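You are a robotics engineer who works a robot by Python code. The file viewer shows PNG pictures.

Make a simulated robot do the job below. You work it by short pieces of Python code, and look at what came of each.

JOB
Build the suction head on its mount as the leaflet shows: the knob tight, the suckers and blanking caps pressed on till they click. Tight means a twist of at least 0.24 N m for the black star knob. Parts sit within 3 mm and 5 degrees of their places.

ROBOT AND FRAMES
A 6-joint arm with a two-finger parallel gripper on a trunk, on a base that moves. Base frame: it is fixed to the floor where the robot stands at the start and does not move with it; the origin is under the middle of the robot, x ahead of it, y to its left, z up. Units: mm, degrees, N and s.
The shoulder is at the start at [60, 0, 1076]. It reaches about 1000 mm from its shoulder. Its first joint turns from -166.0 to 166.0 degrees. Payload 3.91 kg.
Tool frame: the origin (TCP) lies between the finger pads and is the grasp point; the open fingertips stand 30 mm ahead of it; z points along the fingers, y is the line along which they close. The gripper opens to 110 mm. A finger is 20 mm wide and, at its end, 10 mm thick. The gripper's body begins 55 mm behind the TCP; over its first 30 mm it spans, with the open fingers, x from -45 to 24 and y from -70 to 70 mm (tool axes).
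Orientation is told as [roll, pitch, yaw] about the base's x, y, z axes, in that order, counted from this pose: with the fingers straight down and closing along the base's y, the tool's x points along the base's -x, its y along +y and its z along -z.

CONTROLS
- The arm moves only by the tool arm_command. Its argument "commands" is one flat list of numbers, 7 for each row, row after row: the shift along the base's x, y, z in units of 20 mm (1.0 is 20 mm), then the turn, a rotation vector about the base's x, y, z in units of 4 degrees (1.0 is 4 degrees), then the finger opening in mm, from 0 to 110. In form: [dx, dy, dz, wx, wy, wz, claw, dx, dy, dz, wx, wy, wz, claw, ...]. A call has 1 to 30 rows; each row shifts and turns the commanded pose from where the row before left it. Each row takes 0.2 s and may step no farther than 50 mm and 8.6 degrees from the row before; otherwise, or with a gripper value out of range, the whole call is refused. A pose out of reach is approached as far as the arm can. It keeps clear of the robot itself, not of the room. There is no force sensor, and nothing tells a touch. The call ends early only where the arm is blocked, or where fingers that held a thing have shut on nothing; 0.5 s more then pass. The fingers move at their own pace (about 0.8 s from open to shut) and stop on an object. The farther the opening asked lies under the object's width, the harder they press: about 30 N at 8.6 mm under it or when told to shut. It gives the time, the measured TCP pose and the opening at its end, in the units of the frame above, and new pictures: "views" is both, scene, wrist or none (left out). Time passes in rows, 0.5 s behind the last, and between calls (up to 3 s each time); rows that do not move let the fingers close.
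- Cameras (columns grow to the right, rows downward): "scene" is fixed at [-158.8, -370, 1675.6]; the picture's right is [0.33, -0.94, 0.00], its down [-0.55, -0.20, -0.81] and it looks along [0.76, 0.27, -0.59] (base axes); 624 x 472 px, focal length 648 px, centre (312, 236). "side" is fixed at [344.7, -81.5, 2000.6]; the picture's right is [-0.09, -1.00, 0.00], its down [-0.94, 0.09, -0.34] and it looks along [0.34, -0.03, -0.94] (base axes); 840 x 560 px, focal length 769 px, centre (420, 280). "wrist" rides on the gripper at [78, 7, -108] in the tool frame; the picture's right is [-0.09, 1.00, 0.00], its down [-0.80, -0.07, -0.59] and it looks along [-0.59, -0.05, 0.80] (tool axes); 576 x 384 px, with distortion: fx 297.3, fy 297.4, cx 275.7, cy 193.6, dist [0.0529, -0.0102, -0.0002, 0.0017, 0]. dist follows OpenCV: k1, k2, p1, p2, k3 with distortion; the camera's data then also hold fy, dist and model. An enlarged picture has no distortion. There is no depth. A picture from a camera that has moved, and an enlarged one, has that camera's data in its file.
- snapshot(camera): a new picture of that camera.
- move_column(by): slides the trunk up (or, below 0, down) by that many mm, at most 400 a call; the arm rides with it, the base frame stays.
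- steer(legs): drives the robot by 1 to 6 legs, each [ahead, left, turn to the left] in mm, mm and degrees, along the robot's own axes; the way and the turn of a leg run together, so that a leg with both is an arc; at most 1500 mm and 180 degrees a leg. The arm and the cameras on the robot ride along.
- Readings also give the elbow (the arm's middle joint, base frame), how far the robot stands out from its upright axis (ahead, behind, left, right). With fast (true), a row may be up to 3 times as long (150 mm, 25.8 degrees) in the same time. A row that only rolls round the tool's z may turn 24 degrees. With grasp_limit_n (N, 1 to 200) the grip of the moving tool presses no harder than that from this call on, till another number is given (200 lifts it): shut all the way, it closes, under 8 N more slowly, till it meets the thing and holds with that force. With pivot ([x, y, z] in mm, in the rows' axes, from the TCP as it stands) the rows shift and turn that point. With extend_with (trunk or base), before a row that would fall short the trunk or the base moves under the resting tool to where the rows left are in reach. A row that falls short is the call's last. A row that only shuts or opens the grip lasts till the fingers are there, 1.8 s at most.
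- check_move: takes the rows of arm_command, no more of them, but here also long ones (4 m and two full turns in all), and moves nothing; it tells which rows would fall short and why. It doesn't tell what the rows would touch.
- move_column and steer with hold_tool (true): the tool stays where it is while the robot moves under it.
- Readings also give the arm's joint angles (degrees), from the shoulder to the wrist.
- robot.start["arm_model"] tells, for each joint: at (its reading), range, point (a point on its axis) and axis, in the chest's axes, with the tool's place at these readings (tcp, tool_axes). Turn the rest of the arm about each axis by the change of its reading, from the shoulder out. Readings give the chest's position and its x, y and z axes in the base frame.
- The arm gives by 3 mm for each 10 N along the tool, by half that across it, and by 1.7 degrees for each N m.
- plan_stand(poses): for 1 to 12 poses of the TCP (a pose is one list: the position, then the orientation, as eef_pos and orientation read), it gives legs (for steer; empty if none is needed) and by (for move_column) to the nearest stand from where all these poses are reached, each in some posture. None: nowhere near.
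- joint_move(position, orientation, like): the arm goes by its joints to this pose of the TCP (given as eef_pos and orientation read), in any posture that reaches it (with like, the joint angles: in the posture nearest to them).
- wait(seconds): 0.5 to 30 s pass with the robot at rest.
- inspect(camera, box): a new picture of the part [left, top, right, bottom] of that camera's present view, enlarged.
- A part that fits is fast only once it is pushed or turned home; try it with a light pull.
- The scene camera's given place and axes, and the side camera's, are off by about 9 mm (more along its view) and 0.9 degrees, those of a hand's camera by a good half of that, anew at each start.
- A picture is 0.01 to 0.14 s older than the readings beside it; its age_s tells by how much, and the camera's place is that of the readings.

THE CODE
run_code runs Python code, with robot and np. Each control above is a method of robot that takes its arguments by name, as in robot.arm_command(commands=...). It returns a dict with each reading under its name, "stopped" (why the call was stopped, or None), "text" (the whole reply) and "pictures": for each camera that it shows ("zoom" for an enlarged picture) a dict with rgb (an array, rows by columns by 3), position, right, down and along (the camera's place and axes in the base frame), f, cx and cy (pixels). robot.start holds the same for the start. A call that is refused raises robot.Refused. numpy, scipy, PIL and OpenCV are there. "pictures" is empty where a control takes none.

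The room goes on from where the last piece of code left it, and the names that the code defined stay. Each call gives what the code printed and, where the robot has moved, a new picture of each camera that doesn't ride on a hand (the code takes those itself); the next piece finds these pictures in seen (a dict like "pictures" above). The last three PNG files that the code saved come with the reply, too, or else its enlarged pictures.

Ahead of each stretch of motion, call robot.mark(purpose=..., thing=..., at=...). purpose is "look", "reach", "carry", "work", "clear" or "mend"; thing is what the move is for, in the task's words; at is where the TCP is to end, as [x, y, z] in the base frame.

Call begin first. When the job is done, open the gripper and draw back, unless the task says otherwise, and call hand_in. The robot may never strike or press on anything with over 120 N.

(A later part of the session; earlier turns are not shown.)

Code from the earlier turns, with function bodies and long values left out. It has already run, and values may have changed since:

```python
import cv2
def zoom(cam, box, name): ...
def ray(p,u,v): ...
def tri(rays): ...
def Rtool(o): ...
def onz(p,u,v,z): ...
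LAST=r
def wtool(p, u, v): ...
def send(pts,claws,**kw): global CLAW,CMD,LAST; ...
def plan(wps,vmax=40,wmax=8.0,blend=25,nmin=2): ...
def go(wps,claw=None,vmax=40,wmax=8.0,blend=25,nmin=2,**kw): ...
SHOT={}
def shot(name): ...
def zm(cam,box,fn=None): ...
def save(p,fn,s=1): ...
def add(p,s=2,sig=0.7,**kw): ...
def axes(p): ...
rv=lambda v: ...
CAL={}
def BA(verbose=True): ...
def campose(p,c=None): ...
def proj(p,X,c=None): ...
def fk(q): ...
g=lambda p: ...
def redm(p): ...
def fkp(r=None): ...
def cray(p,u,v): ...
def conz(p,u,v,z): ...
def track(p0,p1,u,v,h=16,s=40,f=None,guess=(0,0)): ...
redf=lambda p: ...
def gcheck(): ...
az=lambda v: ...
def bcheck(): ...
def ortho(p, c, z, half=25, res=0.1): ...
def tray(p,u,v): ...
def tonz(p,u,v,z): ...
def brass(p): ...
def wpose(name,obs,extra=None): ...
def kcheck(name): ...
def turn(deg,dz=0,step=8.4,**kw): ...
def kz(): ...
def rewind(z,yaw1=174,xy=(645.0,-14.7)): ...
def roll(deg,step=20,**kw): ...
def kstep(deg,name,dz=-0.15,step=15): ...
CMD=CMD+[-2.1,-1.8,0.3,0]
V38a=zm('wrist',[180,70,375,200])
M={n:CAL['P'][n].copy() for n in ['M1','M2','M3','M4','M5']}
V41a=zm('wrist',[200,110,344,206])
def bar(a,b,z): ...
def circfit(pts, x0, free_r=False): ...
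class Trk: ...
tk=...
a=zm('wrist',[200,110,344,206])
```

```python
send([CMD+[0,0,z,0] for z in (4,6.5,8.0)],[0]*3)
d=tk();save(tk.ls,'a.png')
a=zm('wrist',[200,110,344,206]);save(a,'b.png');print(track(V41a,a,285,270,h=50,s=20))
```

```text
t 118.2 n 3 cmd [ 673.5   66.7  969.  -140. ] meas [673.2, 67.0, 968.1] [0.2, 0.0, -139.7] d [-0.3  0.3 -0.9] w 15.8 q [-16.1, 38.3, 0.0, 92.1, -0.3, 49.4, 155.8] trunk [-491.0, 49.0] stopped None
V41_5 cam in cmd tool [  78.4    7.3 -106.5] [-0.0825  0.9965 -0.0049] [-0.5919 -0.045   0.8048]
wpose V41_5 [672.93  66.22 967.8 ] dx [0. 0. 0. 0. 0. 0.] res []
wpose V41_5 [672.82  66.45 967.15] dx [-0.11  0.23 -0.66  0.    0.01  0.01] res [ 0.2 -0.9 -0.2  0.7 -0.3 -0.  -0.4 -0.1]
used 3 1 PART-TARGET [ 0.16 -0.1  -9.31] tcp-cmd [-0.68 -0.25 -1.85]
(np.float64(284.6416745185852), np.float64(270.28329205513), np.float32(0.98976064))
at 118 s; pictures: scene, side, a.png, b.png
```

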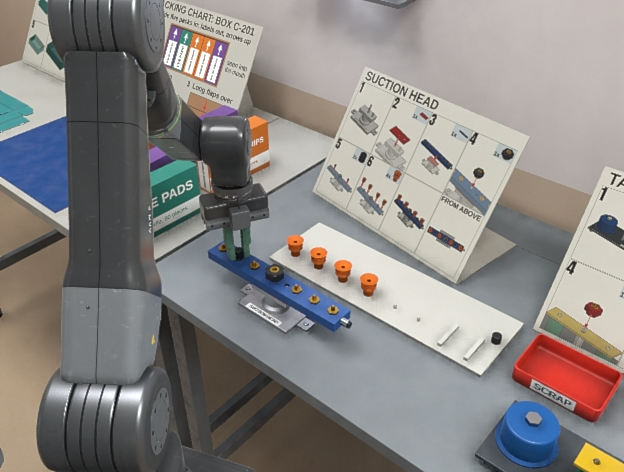

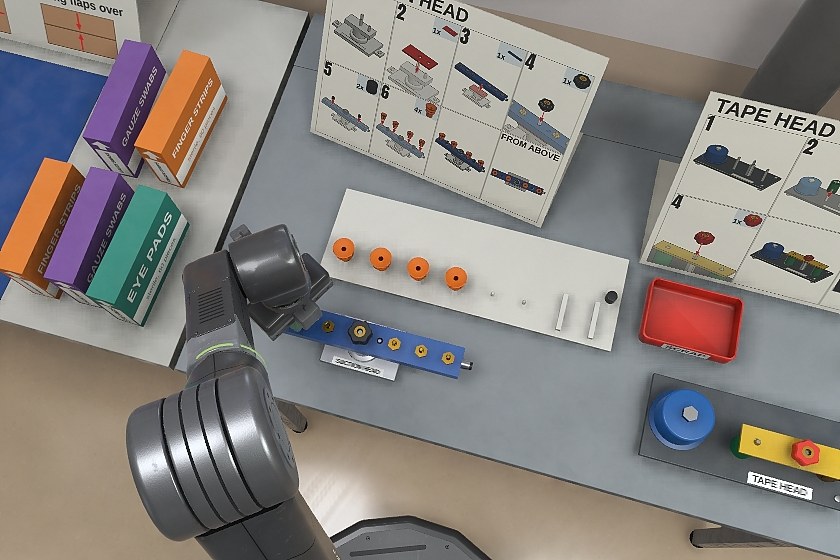

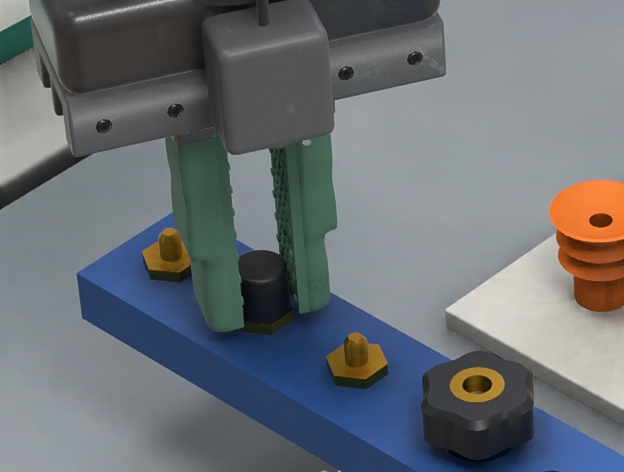

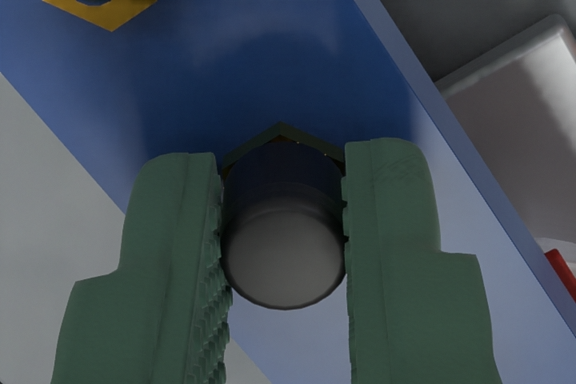

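```python
robot.mark(purpose='clear',thing='blanking cap',at=[673,67,1010])
send([CMD+[0,0,-1.5,0]]*2,[30,30])
robot.mark(purpose='reach',thing='blanking cap',at=[681.2,-402.7,901])
go([[673.5,66.7,1015,-140],[681.4,-402.7,975,-105],[681.4,-402.7,922,-105]],vmax=44,blend=22)
print(fkp().round(1))
shot('V42');V42a=zm('wrist',[180,70,375,200]);save(V42a,'a.png',2)
t,R=wpose('V42',[])
def darkblob(p,near):
    g_=cv2.GaussianBlur(p['rgb'].astype(np.float32),(0,0),1);m=((g_.max(2)<75)&(np.abs(g_[...,1]-g_[...,0])<10)).astype(np.uint8)
    n,l,st,ce=cv2.connectedComponentsWithStats(m);i=min([i for i in range(1,n) if st[i,4]>500],key=lambda i:np.linalg.norm(ce[i]-near))
    return st[i],ce[i]
print(darkblob(V42a,(276,230)),darkblob(V38a,(276,230)))
```

```text
t 119.0 n 2 cmd [ 673.5   66.7  967.5 -140. ] meas [672.9, 66.9, 966.8] [0.3, 0.0, -139.7] d [-0.6  0.2 -0.7] w 29.9 q [-16.1, 38.3, 0.0, 92.0, -0.3, 49.5, 155.9] trunk [-491.0, 49.0] stopped None
t 123.0 n 15 cmd [ 681.4 -402.7  922.  -105. ] meas [681.4, -403.0, 923.3] [-0.2, -0.1, -104.8] d [ 0.  -0.3  1.3] w 29.9 q [33.9, 57.0, 0.0, 63.0, -0.1, 60.0, 70.9] trunk [-491.0, 49.0] stopped None
[ 680.6 -401.5  923.2]
V42 cam in cmd tool [  78.2    6.2 -108.6] [-8.390e-02  9.965e-01  7.000e-04] [-0.5934 -0.0505  0.8033]
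wpose V42 [ 680.79 -402.1   923.09] dx [0. 0. 0. 0. 0. 0.] res []
(array([ 231,  172,   86,  112, 7874], dtype=int32), array([273.9024638 , 227.86550673])) (array([ 233,  125,   86,  155, 8289], dtype=int32), array([274.60562191, 220.58897334]))
at 123 s; pictures: scene, side, a.png
```

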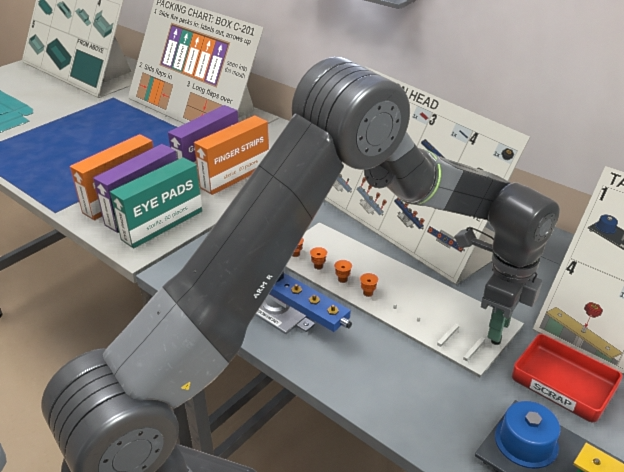

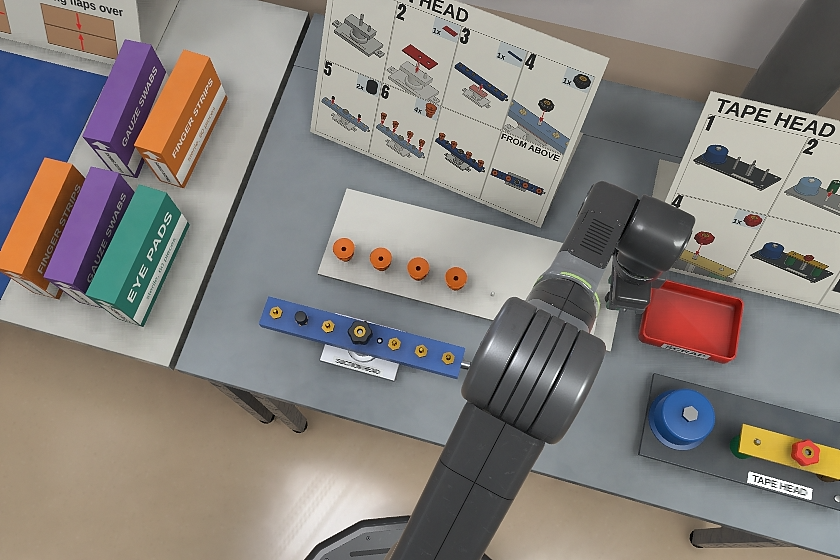

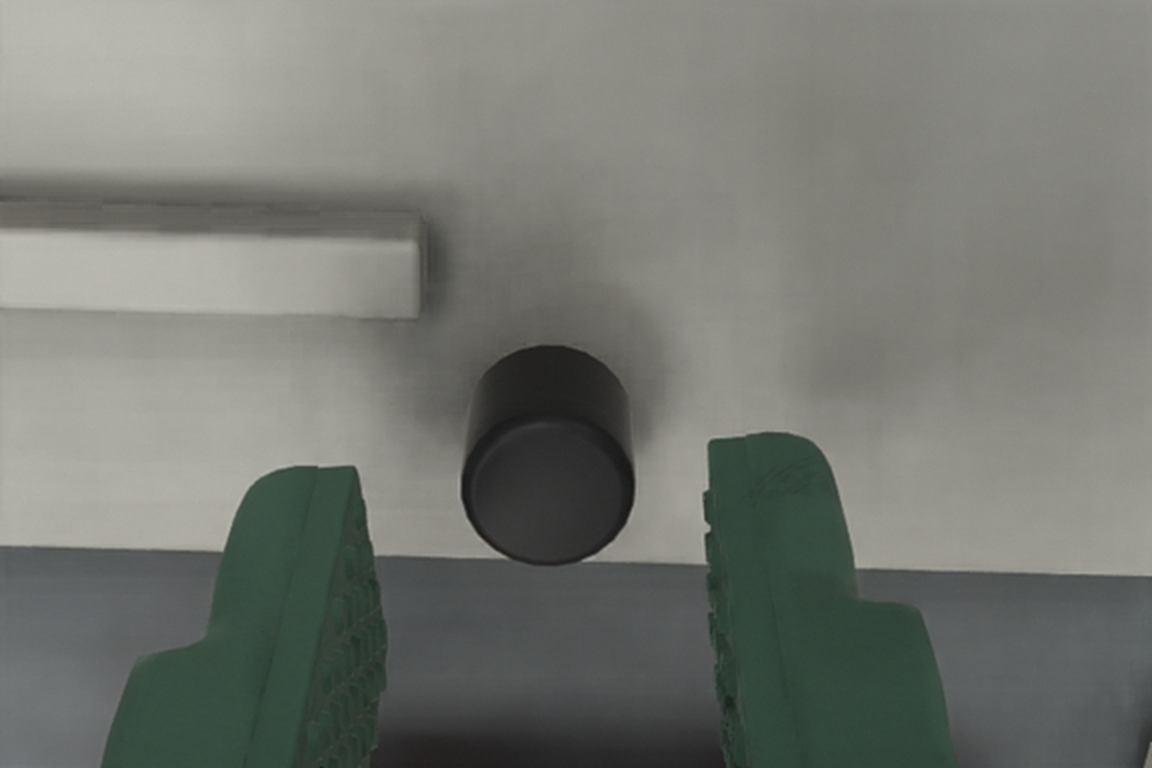

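```python
c=conz(V42a,548.5/2,490/2,884.2);print(c,(c-t)@R)
pts=plan([[CMD[0]+0.5*(c[0]-t[0]),CMD[1]+0.5*(c[1]-t[1]),900.3,-105]],vmax=10)
send(list(pts)+[pts[-1]],[27]*len(pts)+[0],grasp_limit_n=200)
print(fkp().round(1));assert 14<LAST['width']<18
robot.mark(purpose='carry',thing='blanking cap',at=[610,-101.3,967])
go([CMD+[0,0,85,0],[609.8,-101.4,1010,-140],[609.8,-101.4,982,-140]],vmax=40,blend=30)
print(fkp().round(1))
shot('V43');V43a=zm('wrist',[200,110,344,206]);save(V43a,'a.png',2)
V43b=zm('wrist',[130,20,430,240]);save(V43b,'b.png',2)
V43s=zm('scene',[262,250,366,329]);save(V43s,'c.png',2)
```

```text
[ 681.54804081 -401.45200138  884.2       ] [ 0.86944363  0.67614613 38.88562063]
t 124.8 n 5 cmd [ 681.8 -402.4  900.3 -105. ] meas [682.6, -403.0, 900.8] [-0.3, 0.0, -104.8] d [ 0.8 -0.6  0.5] w 15.6 q [33.8, 59.0, 0.0, 62.9, -0.1, 58.2, 71.0] trunk [-491.0, 49.0] stopped None
[ 682.6 -401.4  902. ]
t 128.3 n 12 cmd [ 609.8 -101.4  982.  -140. ] meas [609.5, -102.5, 982.1] [-0.1, -0.1, -139.6] d [-0.3 -1.1  0.1] w 15.6 q [5.0, 31.6, 0.0, 100.9, 0.0, 47.6, 134.5] trunk [-491.0, 49.0] stopped None
[ 609.  -102.1  982.8]
V43 cam in cmd tool [  77.5    6.8 -110.2] [-0.0825  0.9966  0.0022] [-0.5927 -0.0509  0.8037]
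at 128 s; pictures: scene, side, a.png, b.png, c.png
```

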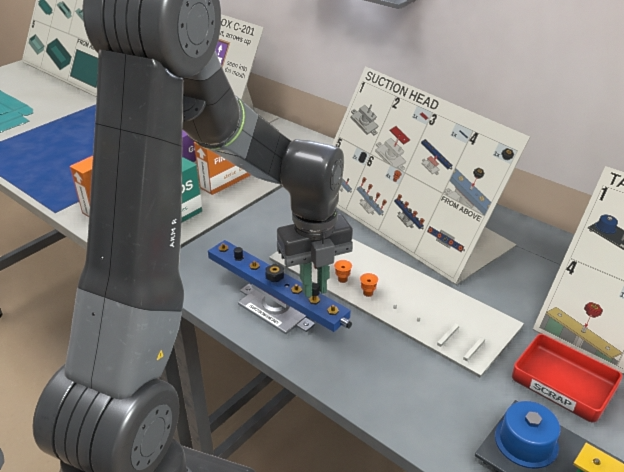

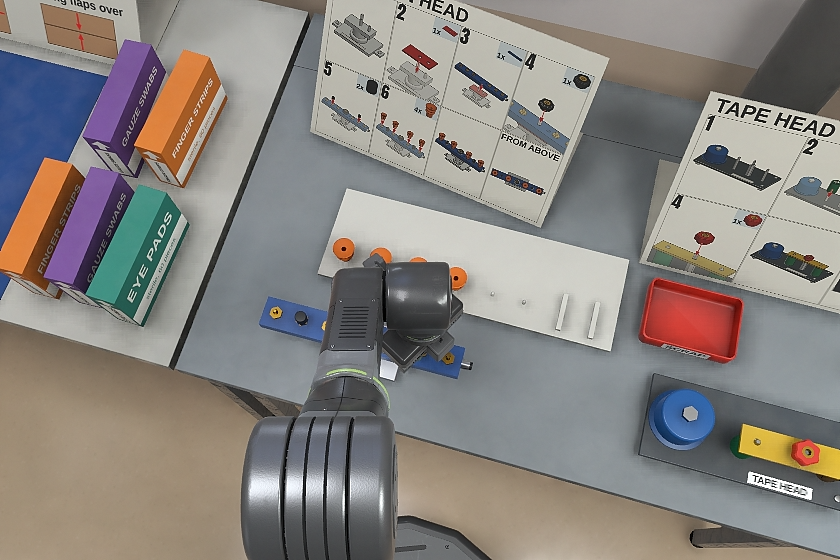

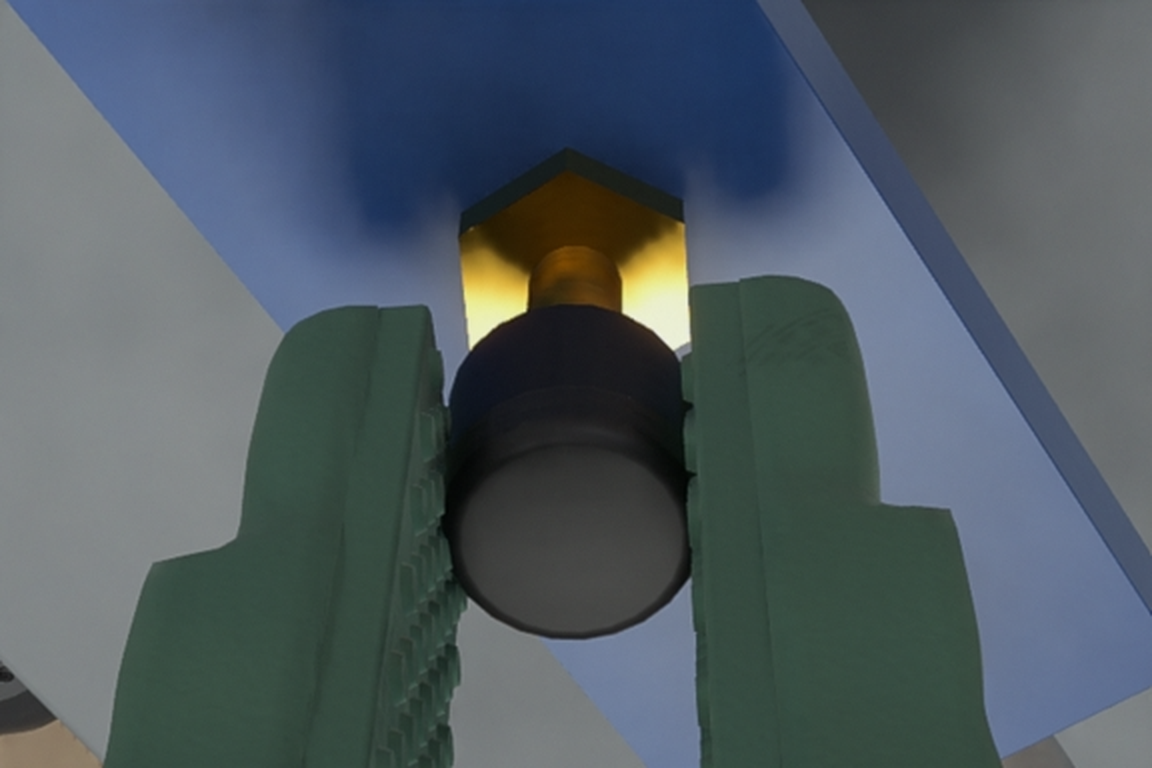

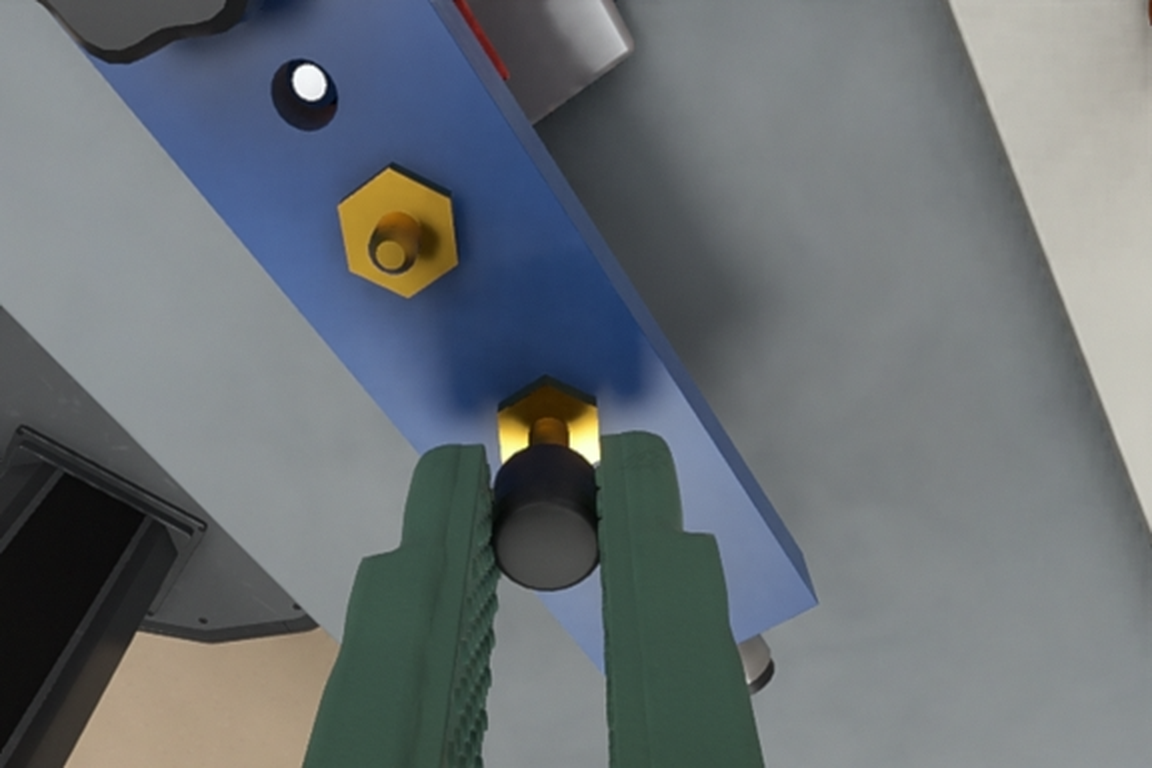

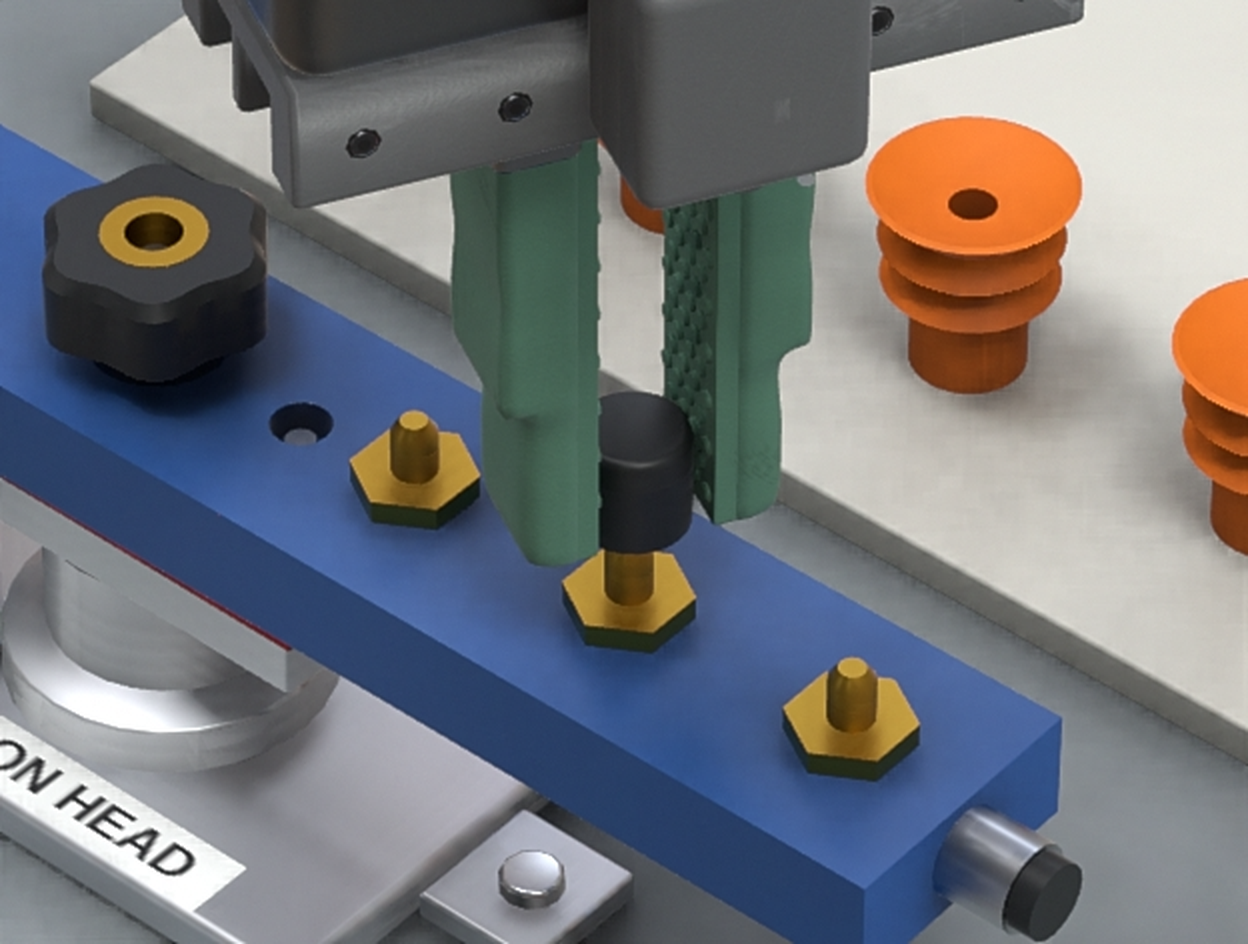

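```python
def hexv(n,a,z):return np.r_[M[n][:2]+9.43*np.array([np.cos(np.radians(a)),np.sin(np.radians(a))]),z]
t,R=wpose('V43',[(V43b,M['M3'],390.5/2,255.5/2),(V43b,bar(-150,22,931),818/2,603/2),(V43b,bar(-28,0,931),305/2,94.5/2),(V43a,hexv('M2',39.3,931),567/2,147/2)])
H=16.1
X=circfit([(V43a,570/2,304/2,0,8.25),(V43a,572/2,640/2,H-.5,8.),(V43a,444/2,527/2,H-1,8.25),(V43s,636/2,391/2,H-.3,7.85),(V43s,633/2,553/2,0,8.25),(V43s,691/2,515/2,0,8.25)],M['M2']+[0,0,5])
CT=(X-t)@R;d=X-M['M2'];print(d,CT,t-CMD[:3])
tk=Trk(V43b,[130,20,430,240],[M['M3'],bar(-150,22,931),hexv('M3',219.3,934.9),hexv('M3',159.3,934.9)],V43s,[262,250,366,329],[(CT-[0,0,12],18)],CT,M['M2'])
assert np.linalg.norm(d[:2])<3.5 and d[2]>3
send([CMD+[-.8*d[0],-.8*d[1],z*(d[2]-1.0),0] for z in (-.4,-.75,-1)],[0]*3)
d=tk();save(tk.ls,'a.png')
```

```text
wpose V43 [ 609.37 -101.91  982.86] dx [ 0.17  0.22 -0.14 -0.01 -0.    0.02] res [-0.   0.   0.3  0.9 -0.1  1.  -0.1 -0.9]
circfit [ 608.82 -102.32  950.62] [ 0.15  0.17 -0.16 -0.11 -0.08 -0.15]
[-1.20797238 -1.03478806  6.27570087] [-0.65799478  0.0418664  32.24657712] [-0.43301991 -0.50868729  0.86150872]
t 129.8 n 3 cmd [ 610.8 -100.6  976.7 -140. ] meas [610.7, -100.8, 978.0] [-0.1, -0.2, -139.6] d [-0.1 -0.2  1.3] w 15.6 q [4.9, 32.2, 0.0, 101.0, 0.0, 46.9, 134.6] trunk [-491.0, 49.0] stopped None
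V43_1 cam in cmd tool [  76.7    7.2 -110.9] [-0.0813  0.9967  0.0022] [-0.5928 -0.0501  0.8037]
wpose V43_1 [ 610.05 -101.41  978.48] dx [0. 0. 0. 0. 0. 0.] res []
wpose V43_1 [ 610.29 -101.61  978.23] dx [ 0.24 -0.21 -0.24 -0.01 -0.01 -0.01] res [-0.2  0.1  0.1  0.2  0.1 -0.1  0.3 -0.3  0.1 -0.1]
used 4 1 PART-TARGET [-0.31 -0.76  1.65] tcp-cmd [-0.48 -1.04  1.51]
at 130 s; pictures: scene, side, a.png
```

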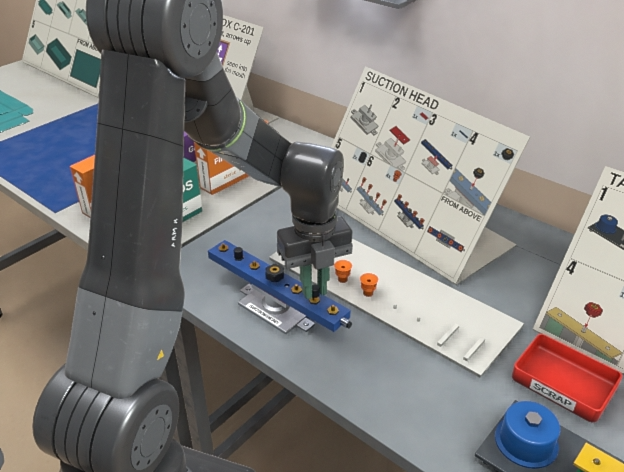

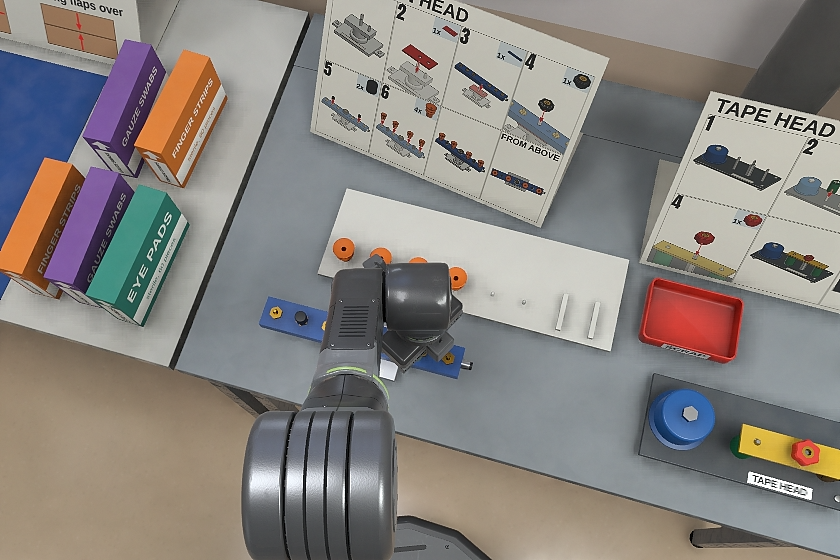

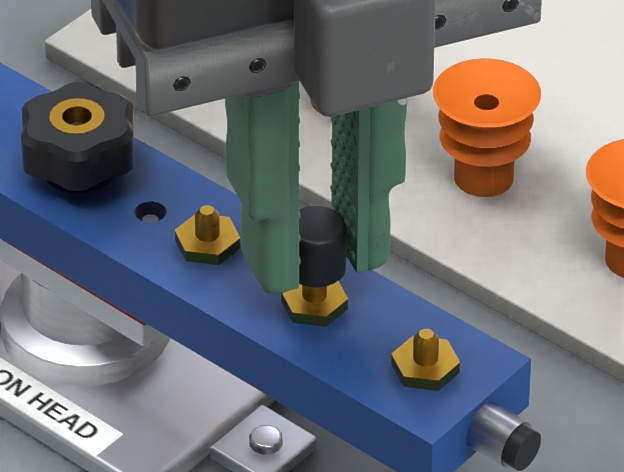

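```python
def press(d,thing,seat=-9.35,over=6.2):
    t=CAL['T'][list(SHOT)[-1]][0];off=t[2]-CMD[2];zs=t[2]-(d[2]-seat)
    robot.mark(purpose='work',thing=thing,at=[float(t[0]-d[0]),float(t[1]-d[1]),float(zs)])
    dz=d[2]+7.0
    send([CMD+[-.8*d[0],-.8*d[1],-dz*f,0] for f in (.1,.35,.67,1)],[0]*4)
    d=tk()
    if d[2]>-4.5 or np.linalg.norm(d[:2])>1.0:print('NOT ENTERED');return
    dz=CMD[2]-(zs-off-over)
    send([CMD+[0,0,-dz*f,0] for f in (.35,.7,1)],[0]*3);d1=tk()
    if d1[2]>seat+0.35:print('NOT HOME');return
    dz=over+1.8
    send([CMD+[0,0,dz*f,0] for f in (.5,.82,1)],[0]*3);d2=tk()
    print('pull moved',(d2-d1).round(2))
press(d,'blanking cap');save(tk.ls,'a.png')
a=zm('wrist',[200,110,344,206]);save(a,'b.png');print(track(V43a,a,285,280,h=50,s=20))
```

```text
t 131.0 n 4 cmd [ 611.  -100.   968.1 -140. ] meas [610.1, -100.5, 968.5] [0.0, -0.1, -139.6] d [-0.9 -0.5  0.4] w 15.6 q [4.8, 33.2, 0.0, 101.5, 0.0, 45.2, 134.8] trunk [-491.0, 49.0] stopped None
V43_2 cam in cmd tool [  77.7    6.8 -108.9] [-8.260e-02  9.966e-01  3.000e-04] [-0.5936 -0.0494  0.8032]
wpose V43_2 [ 610.23 -100.59  968.84] dx [0. 0. 0. 0. 0. 0.] res []
wpose V43_2 [ 610.13 -100.69  968.68] dx [-0.09 -0.1  -0.16 -0.   -0.    0.01] res [-0.4  0.1  0.2  0.   0.7 -0.1 -0.5 -0.  -0.2 -0.2]
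used 4 1 PART-TARGET [-0.42  0.13 -7.91] tcp-cmd [-0.88 -0.73  0.6 ]
t 131.8 n 3 cmd [ 611.  -100.   959.5 -140. ] meas [610.4, -99.4, 966.7] [0.4, 0.0, -139.7] d [-0.6  0.6  7.2] w 15.6 q [4.7, 33.5, 0.0, 101.5, -0.3, 44.7, 135.0] trunk [-491.0, 49.0] stopped None
V43_3 cam in cmd tool [  77.     5.4 -116.5] [-0.0821  0.9966 -0.0061] [-0.5929 -0.0439  0.8041]
wpose V43_3 [ 610.88 -100.35  967.14] dx [0. 0. 0. 0. 0. 0.] res []
wpose V43_3 [ 610.41 -100.91  967.26] dx [-0.46 -0.56  0.12 -0.    0.    0.01] res [ 0.2 -0.1  0.6 -0.1 -0.4  0.5  0.3 -0.1]
used 3 1 PART-TARGET [ 0.03 -0.23 -9.32] tcp-cmd [-0.6  -0.95  7.73]
t 132.7 n 3 cmd [ 611.  -100.   967.5 -140. ] meas [610.6, -99.4, 966.7] [0.0, -0.1, -139.8] d [-0.4  0.6 -0.8] w 15.6 q [4.7, 33.4, 0.0, 101.5, -0.2, 45.1, 135.0] trunk [-491.0, 49.0] stopped None
V43_4 cam in cmd tool [  78.4    6.2 -107.6] [-8.100e-02  9.967e-01  2.000e-04] [-0.5941 -0.0484  0.8029]
wpose V43_4 [610.52 -99.98 967.28] dx [0. 0. 0. 0. 0. 0.] res []
wpose V43_4 [ 610.58 -100.95  967.23] dx [ 0.06 -0.97 -0.05  0.   -0.    0.01] res [-0.5 -0.2 -0.1 -0.3  0.8 -0.1  0.   0.7 -0.1  0.1]
used 4 1 PART-TARGET [ 0.03 -0.13 -9.35] tcp-cmd [-0.43 -0.99 -0.29]
pull moved [-0.01  0.09 -0.03]
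(np.float64(284.895749181509), np.float64(280.2122975587845), np.float32(0.988257))
at 133 s; pictures: scene, side, a.png, b.png
```

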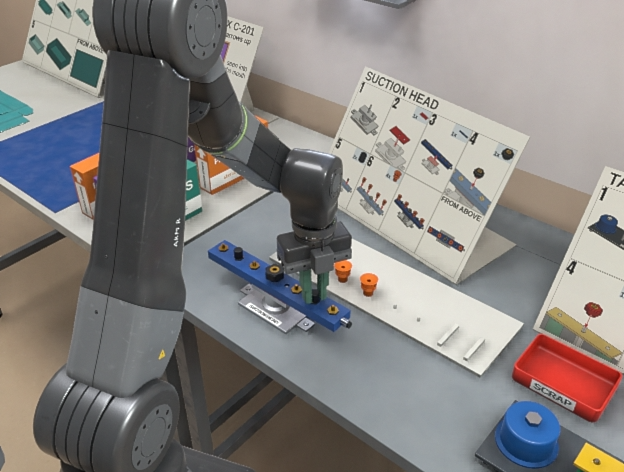

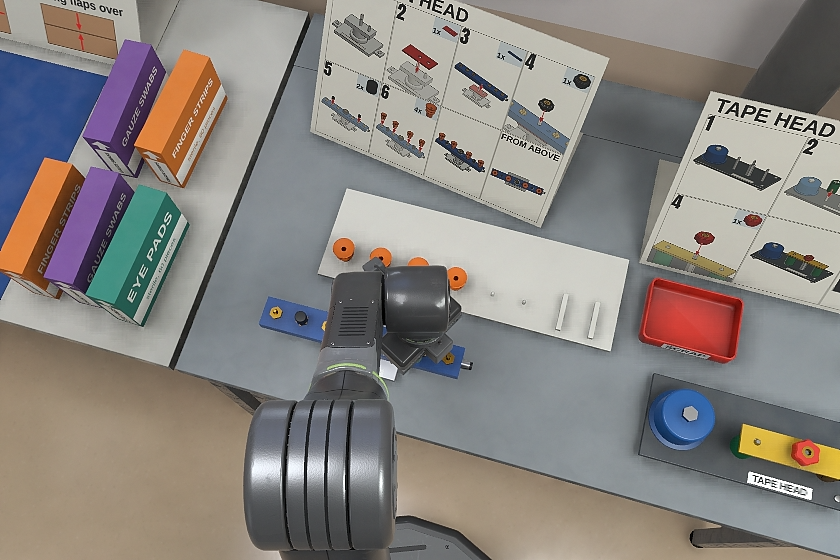

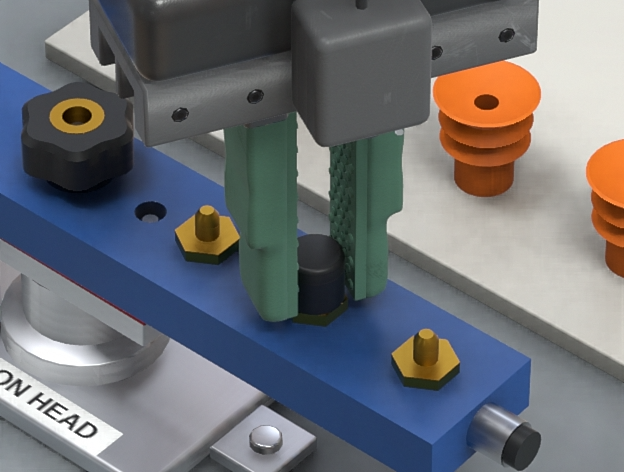

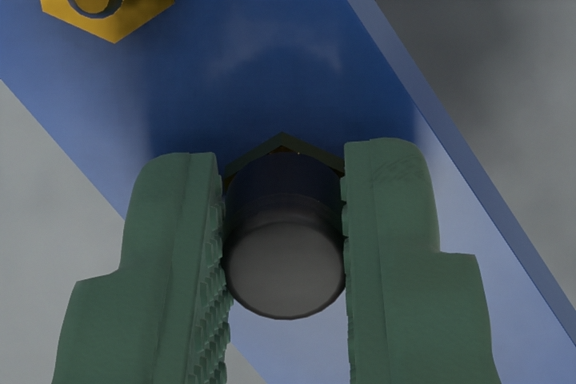

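```python
send([CMD+[0,0,1.0,0]],[0]);d=tk()
assert d[2]<-9.1
robot.mark(purpose='clear',thing='blanking cap',at=[611,-100,1005])
send([CMD+[0,-0.3,-1.5,0]]*2,[46,46])
SK={i:np.r_[CAL['P']['h%d'%i][:2],903.7] for i in (1,2,3,4)};print(SK,CAL['P']['h4'])
def to_sucker(i,name,zup):
    s=SK[i];robot.mark(purpose='reach',thing='sucker',at=[float(s[0]),float(s[1]),914])
    go([[CMD[0],CMD[1],zup,CMD[3]],[s[0]+.3,s[1]+.3,zup-10,-125],[s[0]+.3,s[1]+.3,942,-125]],vmax=36,blend=18,claw=46)
    shot(name);p=zm('wrist',[180,70,375,200]);save(p,'a.png',2);t,R=wpose(name,[])
    h=hole(p,proj(p,CAL['P']['h%d'%i]));c=conz(p,*h,CAL['P']['h%d'%i][2]);print('hole',h,c,'tool',((c-t)@R).round(2))
    return c,t
def hole(p,near,win=45):
    u,v=int(near[0]),int(near[1]);a=cv2.GaussianBlur(p['rgb'].astype(np.float32),(0,0),0.7)[v-win:v+win,u-win:u+win,0]
    thr=(np.percentile(a,70)+np.percentile(a,1.5))/2+5
    n,l,st,ce=cv2.connectedComponentsWithStats((a<thr).astype(np.uint8))
    i=min([i for i in range(1,n) if st[i,4]>100],key=lambda i:np.linalg.norm(ce[i]-win))
    return ce[i]+[u-win+.5,v-win+.5]
c,t=to_sucker(4,'V44',1010)
```

```text
t 133.5 n 1 cmd [ 611.  -100.   968.5 -140. ] meas [610.9, -101.0, 971.3] [-0.1, 0.0, -139.7] d [-0.1 -1.   2.8] w 15.6 q [4.8, 33.0, 0.0, 101.3, 0.0, 45.7, 134.7] trunk [-491.0, 49.0] stopped None
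V43_5 cam in cmd tool [  77.     7.3 -110.6] [-0.0809  0.9967  0.0011] [-0.5924 -0.049   0.8041]
wpose V43_5 [ 610.54 -100.88  971.15] dx [0. 0. 0. 0. 0. 0.] res []
wpose V43_5 [ 610.34 -100.59  971.01] dx [-0.2   0.29 -0.14  0.01 -0.    0.01] res [-0.5  0.2  0.  -0.1  0.2 -0.1 -0.1 -0.1 -0.3 -0.1]
used 4 1 PART-TARGET [-0.2   0.3  -5.58] tcp-cmd [-0.68 -0.62  2.48]
Traceback (most recent call last):
  File "code72", line 3, in <module>
    assert d[2]<-9.1
           ^^^^^^^^^
AssertionError
at 134 s; pictures: scene, side, 359_zoom.png, 360_zoom.png
```

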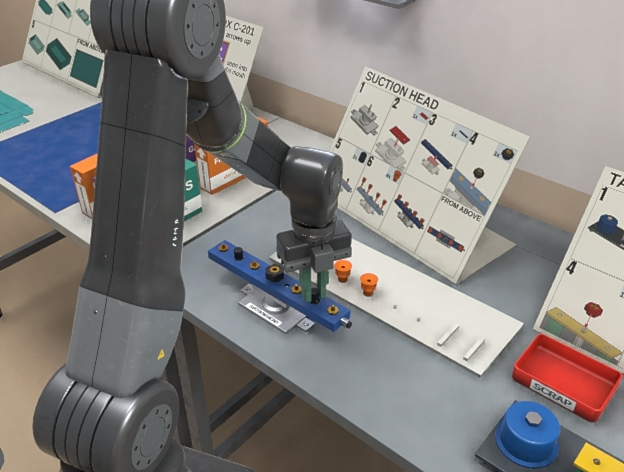

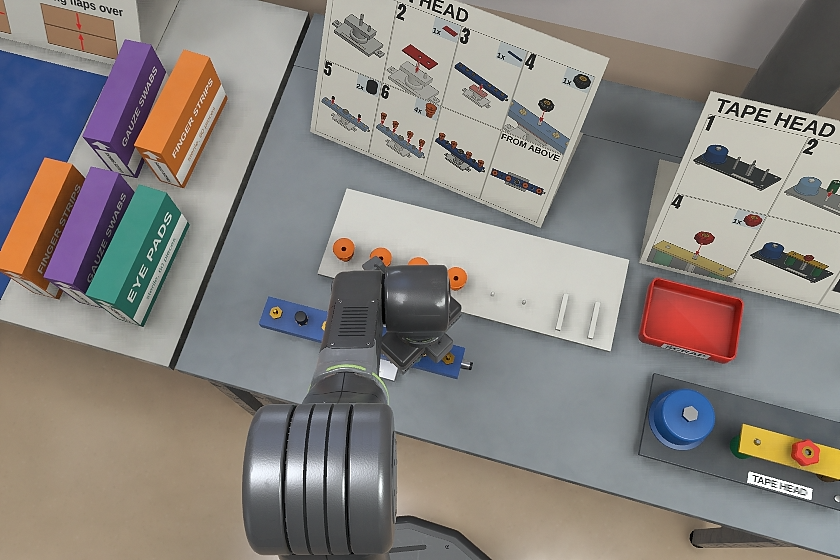

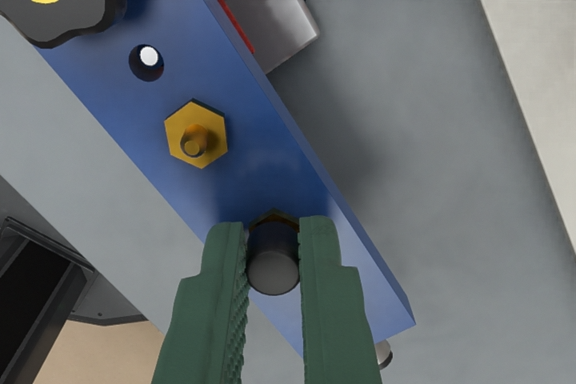

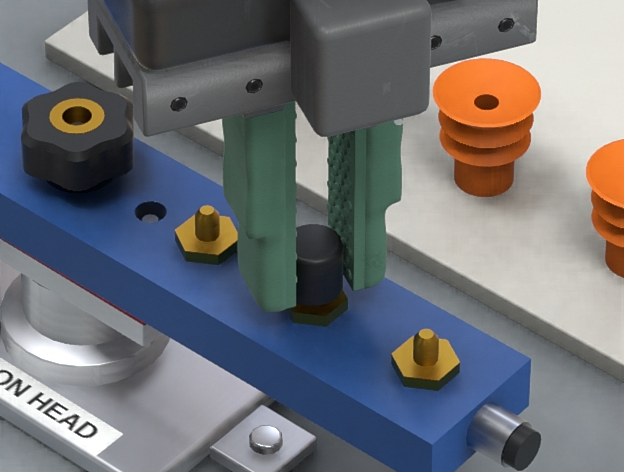

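```python
robot.mark(purpose='mend',thing='blanking cap',at=[610.5,-100.8,967.2])
send([CMD+[0.1,-0.2,z,0] for z in (3,6.5,9)],[0]*3)
d=tk()
a=zm('wrist',[200,110,344,206]);save(a,'b.png');print(track(V43a,a,285,280,h=50,s=20))
```

```text
t 134.4 n 3 cmd [ 611.1 -100.2  977.5 -140. ] meas [610.5, -100.5, 976.6] [-0.1, 0.0, -139.7] d [-0.6 -0.3 -0.9] w 15.6 q [4.8, 32.2, 0.0, 101.1, 0.0, 46.7, 134.8] trunk [-491.0, 49.0] stopped None
V43_6 cam in cmd tool [  77.8    6.6 -108.1] [-0.0818  0.9967  0.0016] [-0.5919 -0.0498  0.8044]
wpose V43_6 [ 610.26 -100.52  977.38] dx [0. 0. 0. 0. 0. 0.] res []
wpose V43_6 [ 609.84 -100.51  977.56] dx [-0.42  0.    0.18 -0.02  0.   -0.  ] res [-0.5 -0.2  0.2  0.6 -0.1 -0.4  0.1  0.2 -0.3 -0.3]
used 4 1 PART-TARGET [-0.69  0.38  0.97] tcp-cmd [-1.27 -0.35  0.03]
(np.float64(284.8110086917877), np.float64(280.19394801557064), np.float32(0.99281394))
at 134 s; pictures: scene, side, b.png
```

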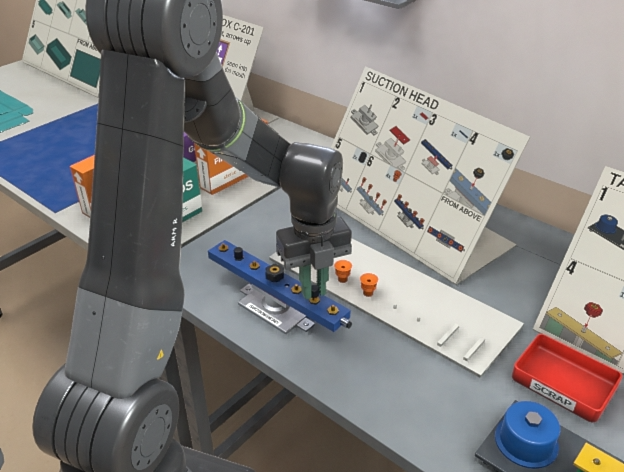

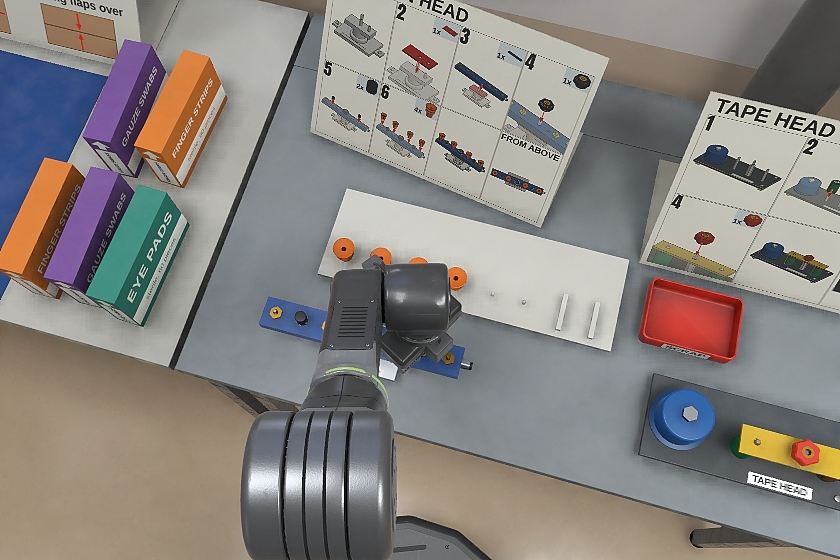

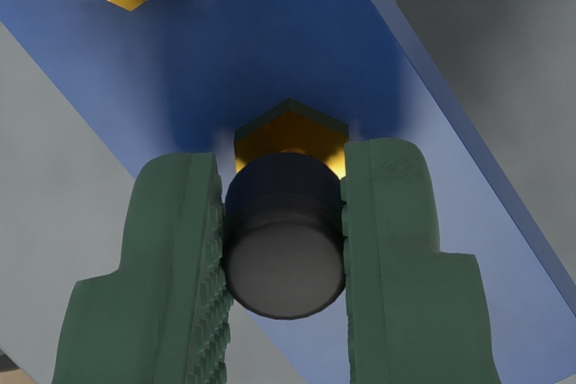

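```python
import io,contextlib
def quiet(f,*a,**k):
    with contextlib.redirect_stdout(io.StringIO()):return f(*a,**k)
def zstep(zs,dxy=(0,0)):
    quiet(send,[[CMD[0]+dxy[0],CMD[1]+dxy[1],z,CMD[3]] for z in zs],[0]*len(zs));d=quiet(tk);t=CAL['T'][list(SHOT)[-1]][0]
    print('t',LAST['time_s'],'cmd z',round(CMD[2],2),'part',d.round(2),'tcp-cmd',(t-CMD[:3]).round(2),LAST['orientation'],'w',LAST['width'],LAST['stopped']);return d
d=zstep([976.5,974,971,968.5],(0.4,-0.3))
assert d[2]<-5
for z in (967,965.5,964):
    d=zstep([z])
    if d[2]<-9.2:break
d=zstep([961.5,958.5])
```

```text
t 135.4 cmd z 968.5 part [ 0.   -0.04 -7.33] tcp-cmd [-0.94 -0.43  0.75] [-0.1, -0.1, -139.7] w 15.6 None
t 136.1 cmd z 967.0 part [-0.18 -0.42 -8.21] tcp-cmd [-1.14 -0.83  1.38] [-0.1, 0.0, -139.7] w 15.6 None
t 136.5 cmd z 965.5 part [ 0.25  0.14 -8.33] tcp-cmd [-0.71 -0.27  2.76] [-0.1, 0.0, -139.7] w 15.6 None
t 137.0 cmd z 964.0 part [ 0.06 -0.16 -9.38] tcp-cmd [-0.85 -0.56  3.21] [-0.1, -0.1, -139.7] w 15.6 None
t 137.7 cmd z 958.5 part [ 0.02 -0.21 -9.34] tcp-cmd [-1.   -0.54  8.75] [0.1, 0.0, -139.7] w 15.5 None
at 138 s; pictures: scene, side, 383_zoom.png, 386_zoom.png, 387_zoom.png
```

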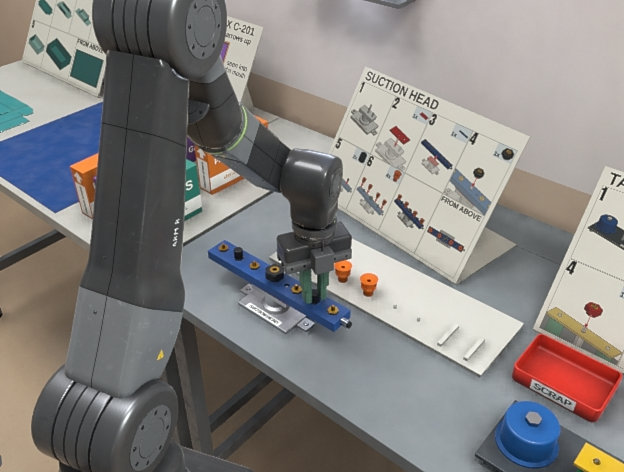

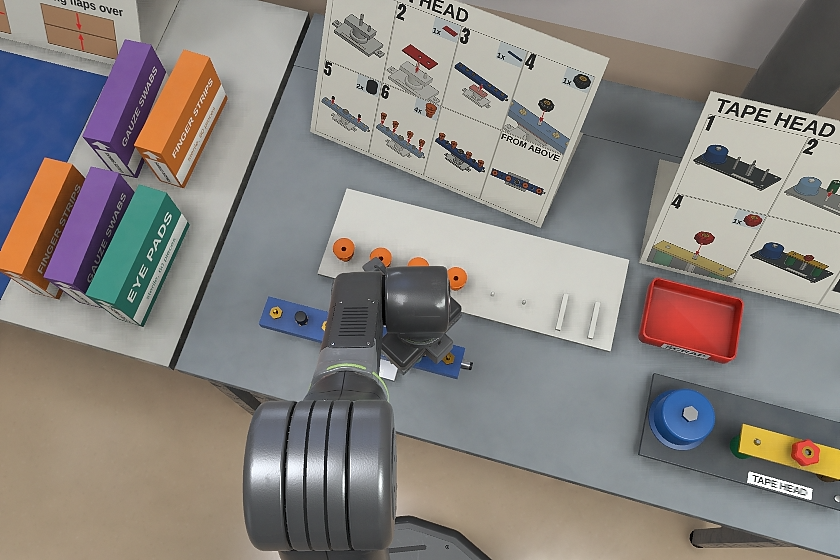

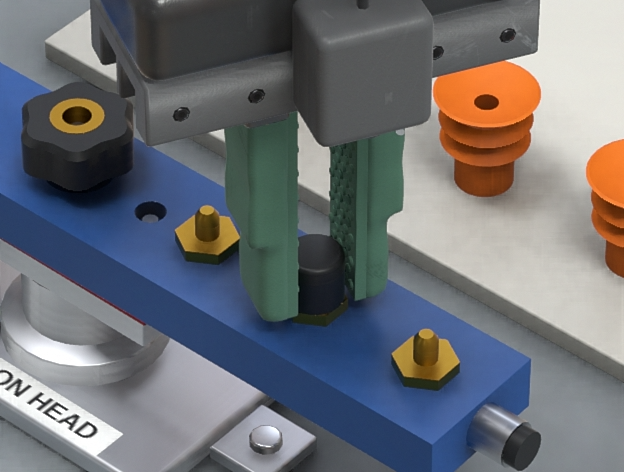

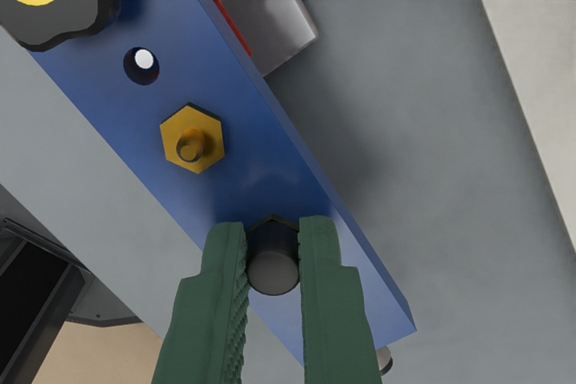

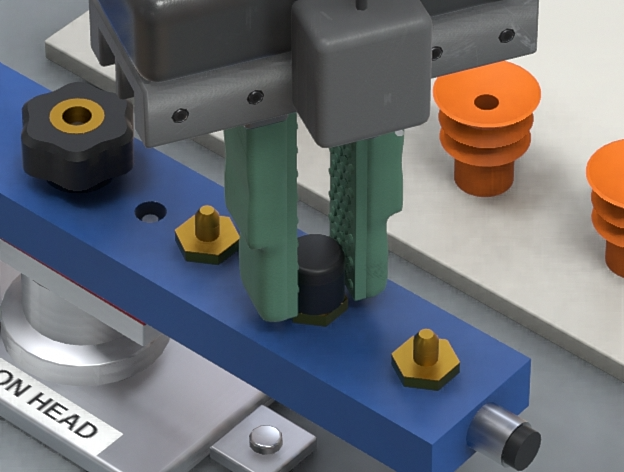

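```python
d=zstep([963,966,967.7])
s=zm('scene',[195,205,299,284]);save(s,'a.png',2)
for n in ('V41_3','V41_4'):
    t,R=CAL['T'][n];print(proj(s,t+R@np.array([1,0.1,16.05])))
```

```text
t 138.5 cmd z 967.7 part [ 0.07 -0.13 -9.37] tcp-cmd [-0.78 -0.51 -0.48] [-0.2, -0.2, -139.7] w 15.5 None
[258.44280329 263.19375826]
[258.72345109 265.63659396]
at 139 s; pictures: scene, side, a.png
```

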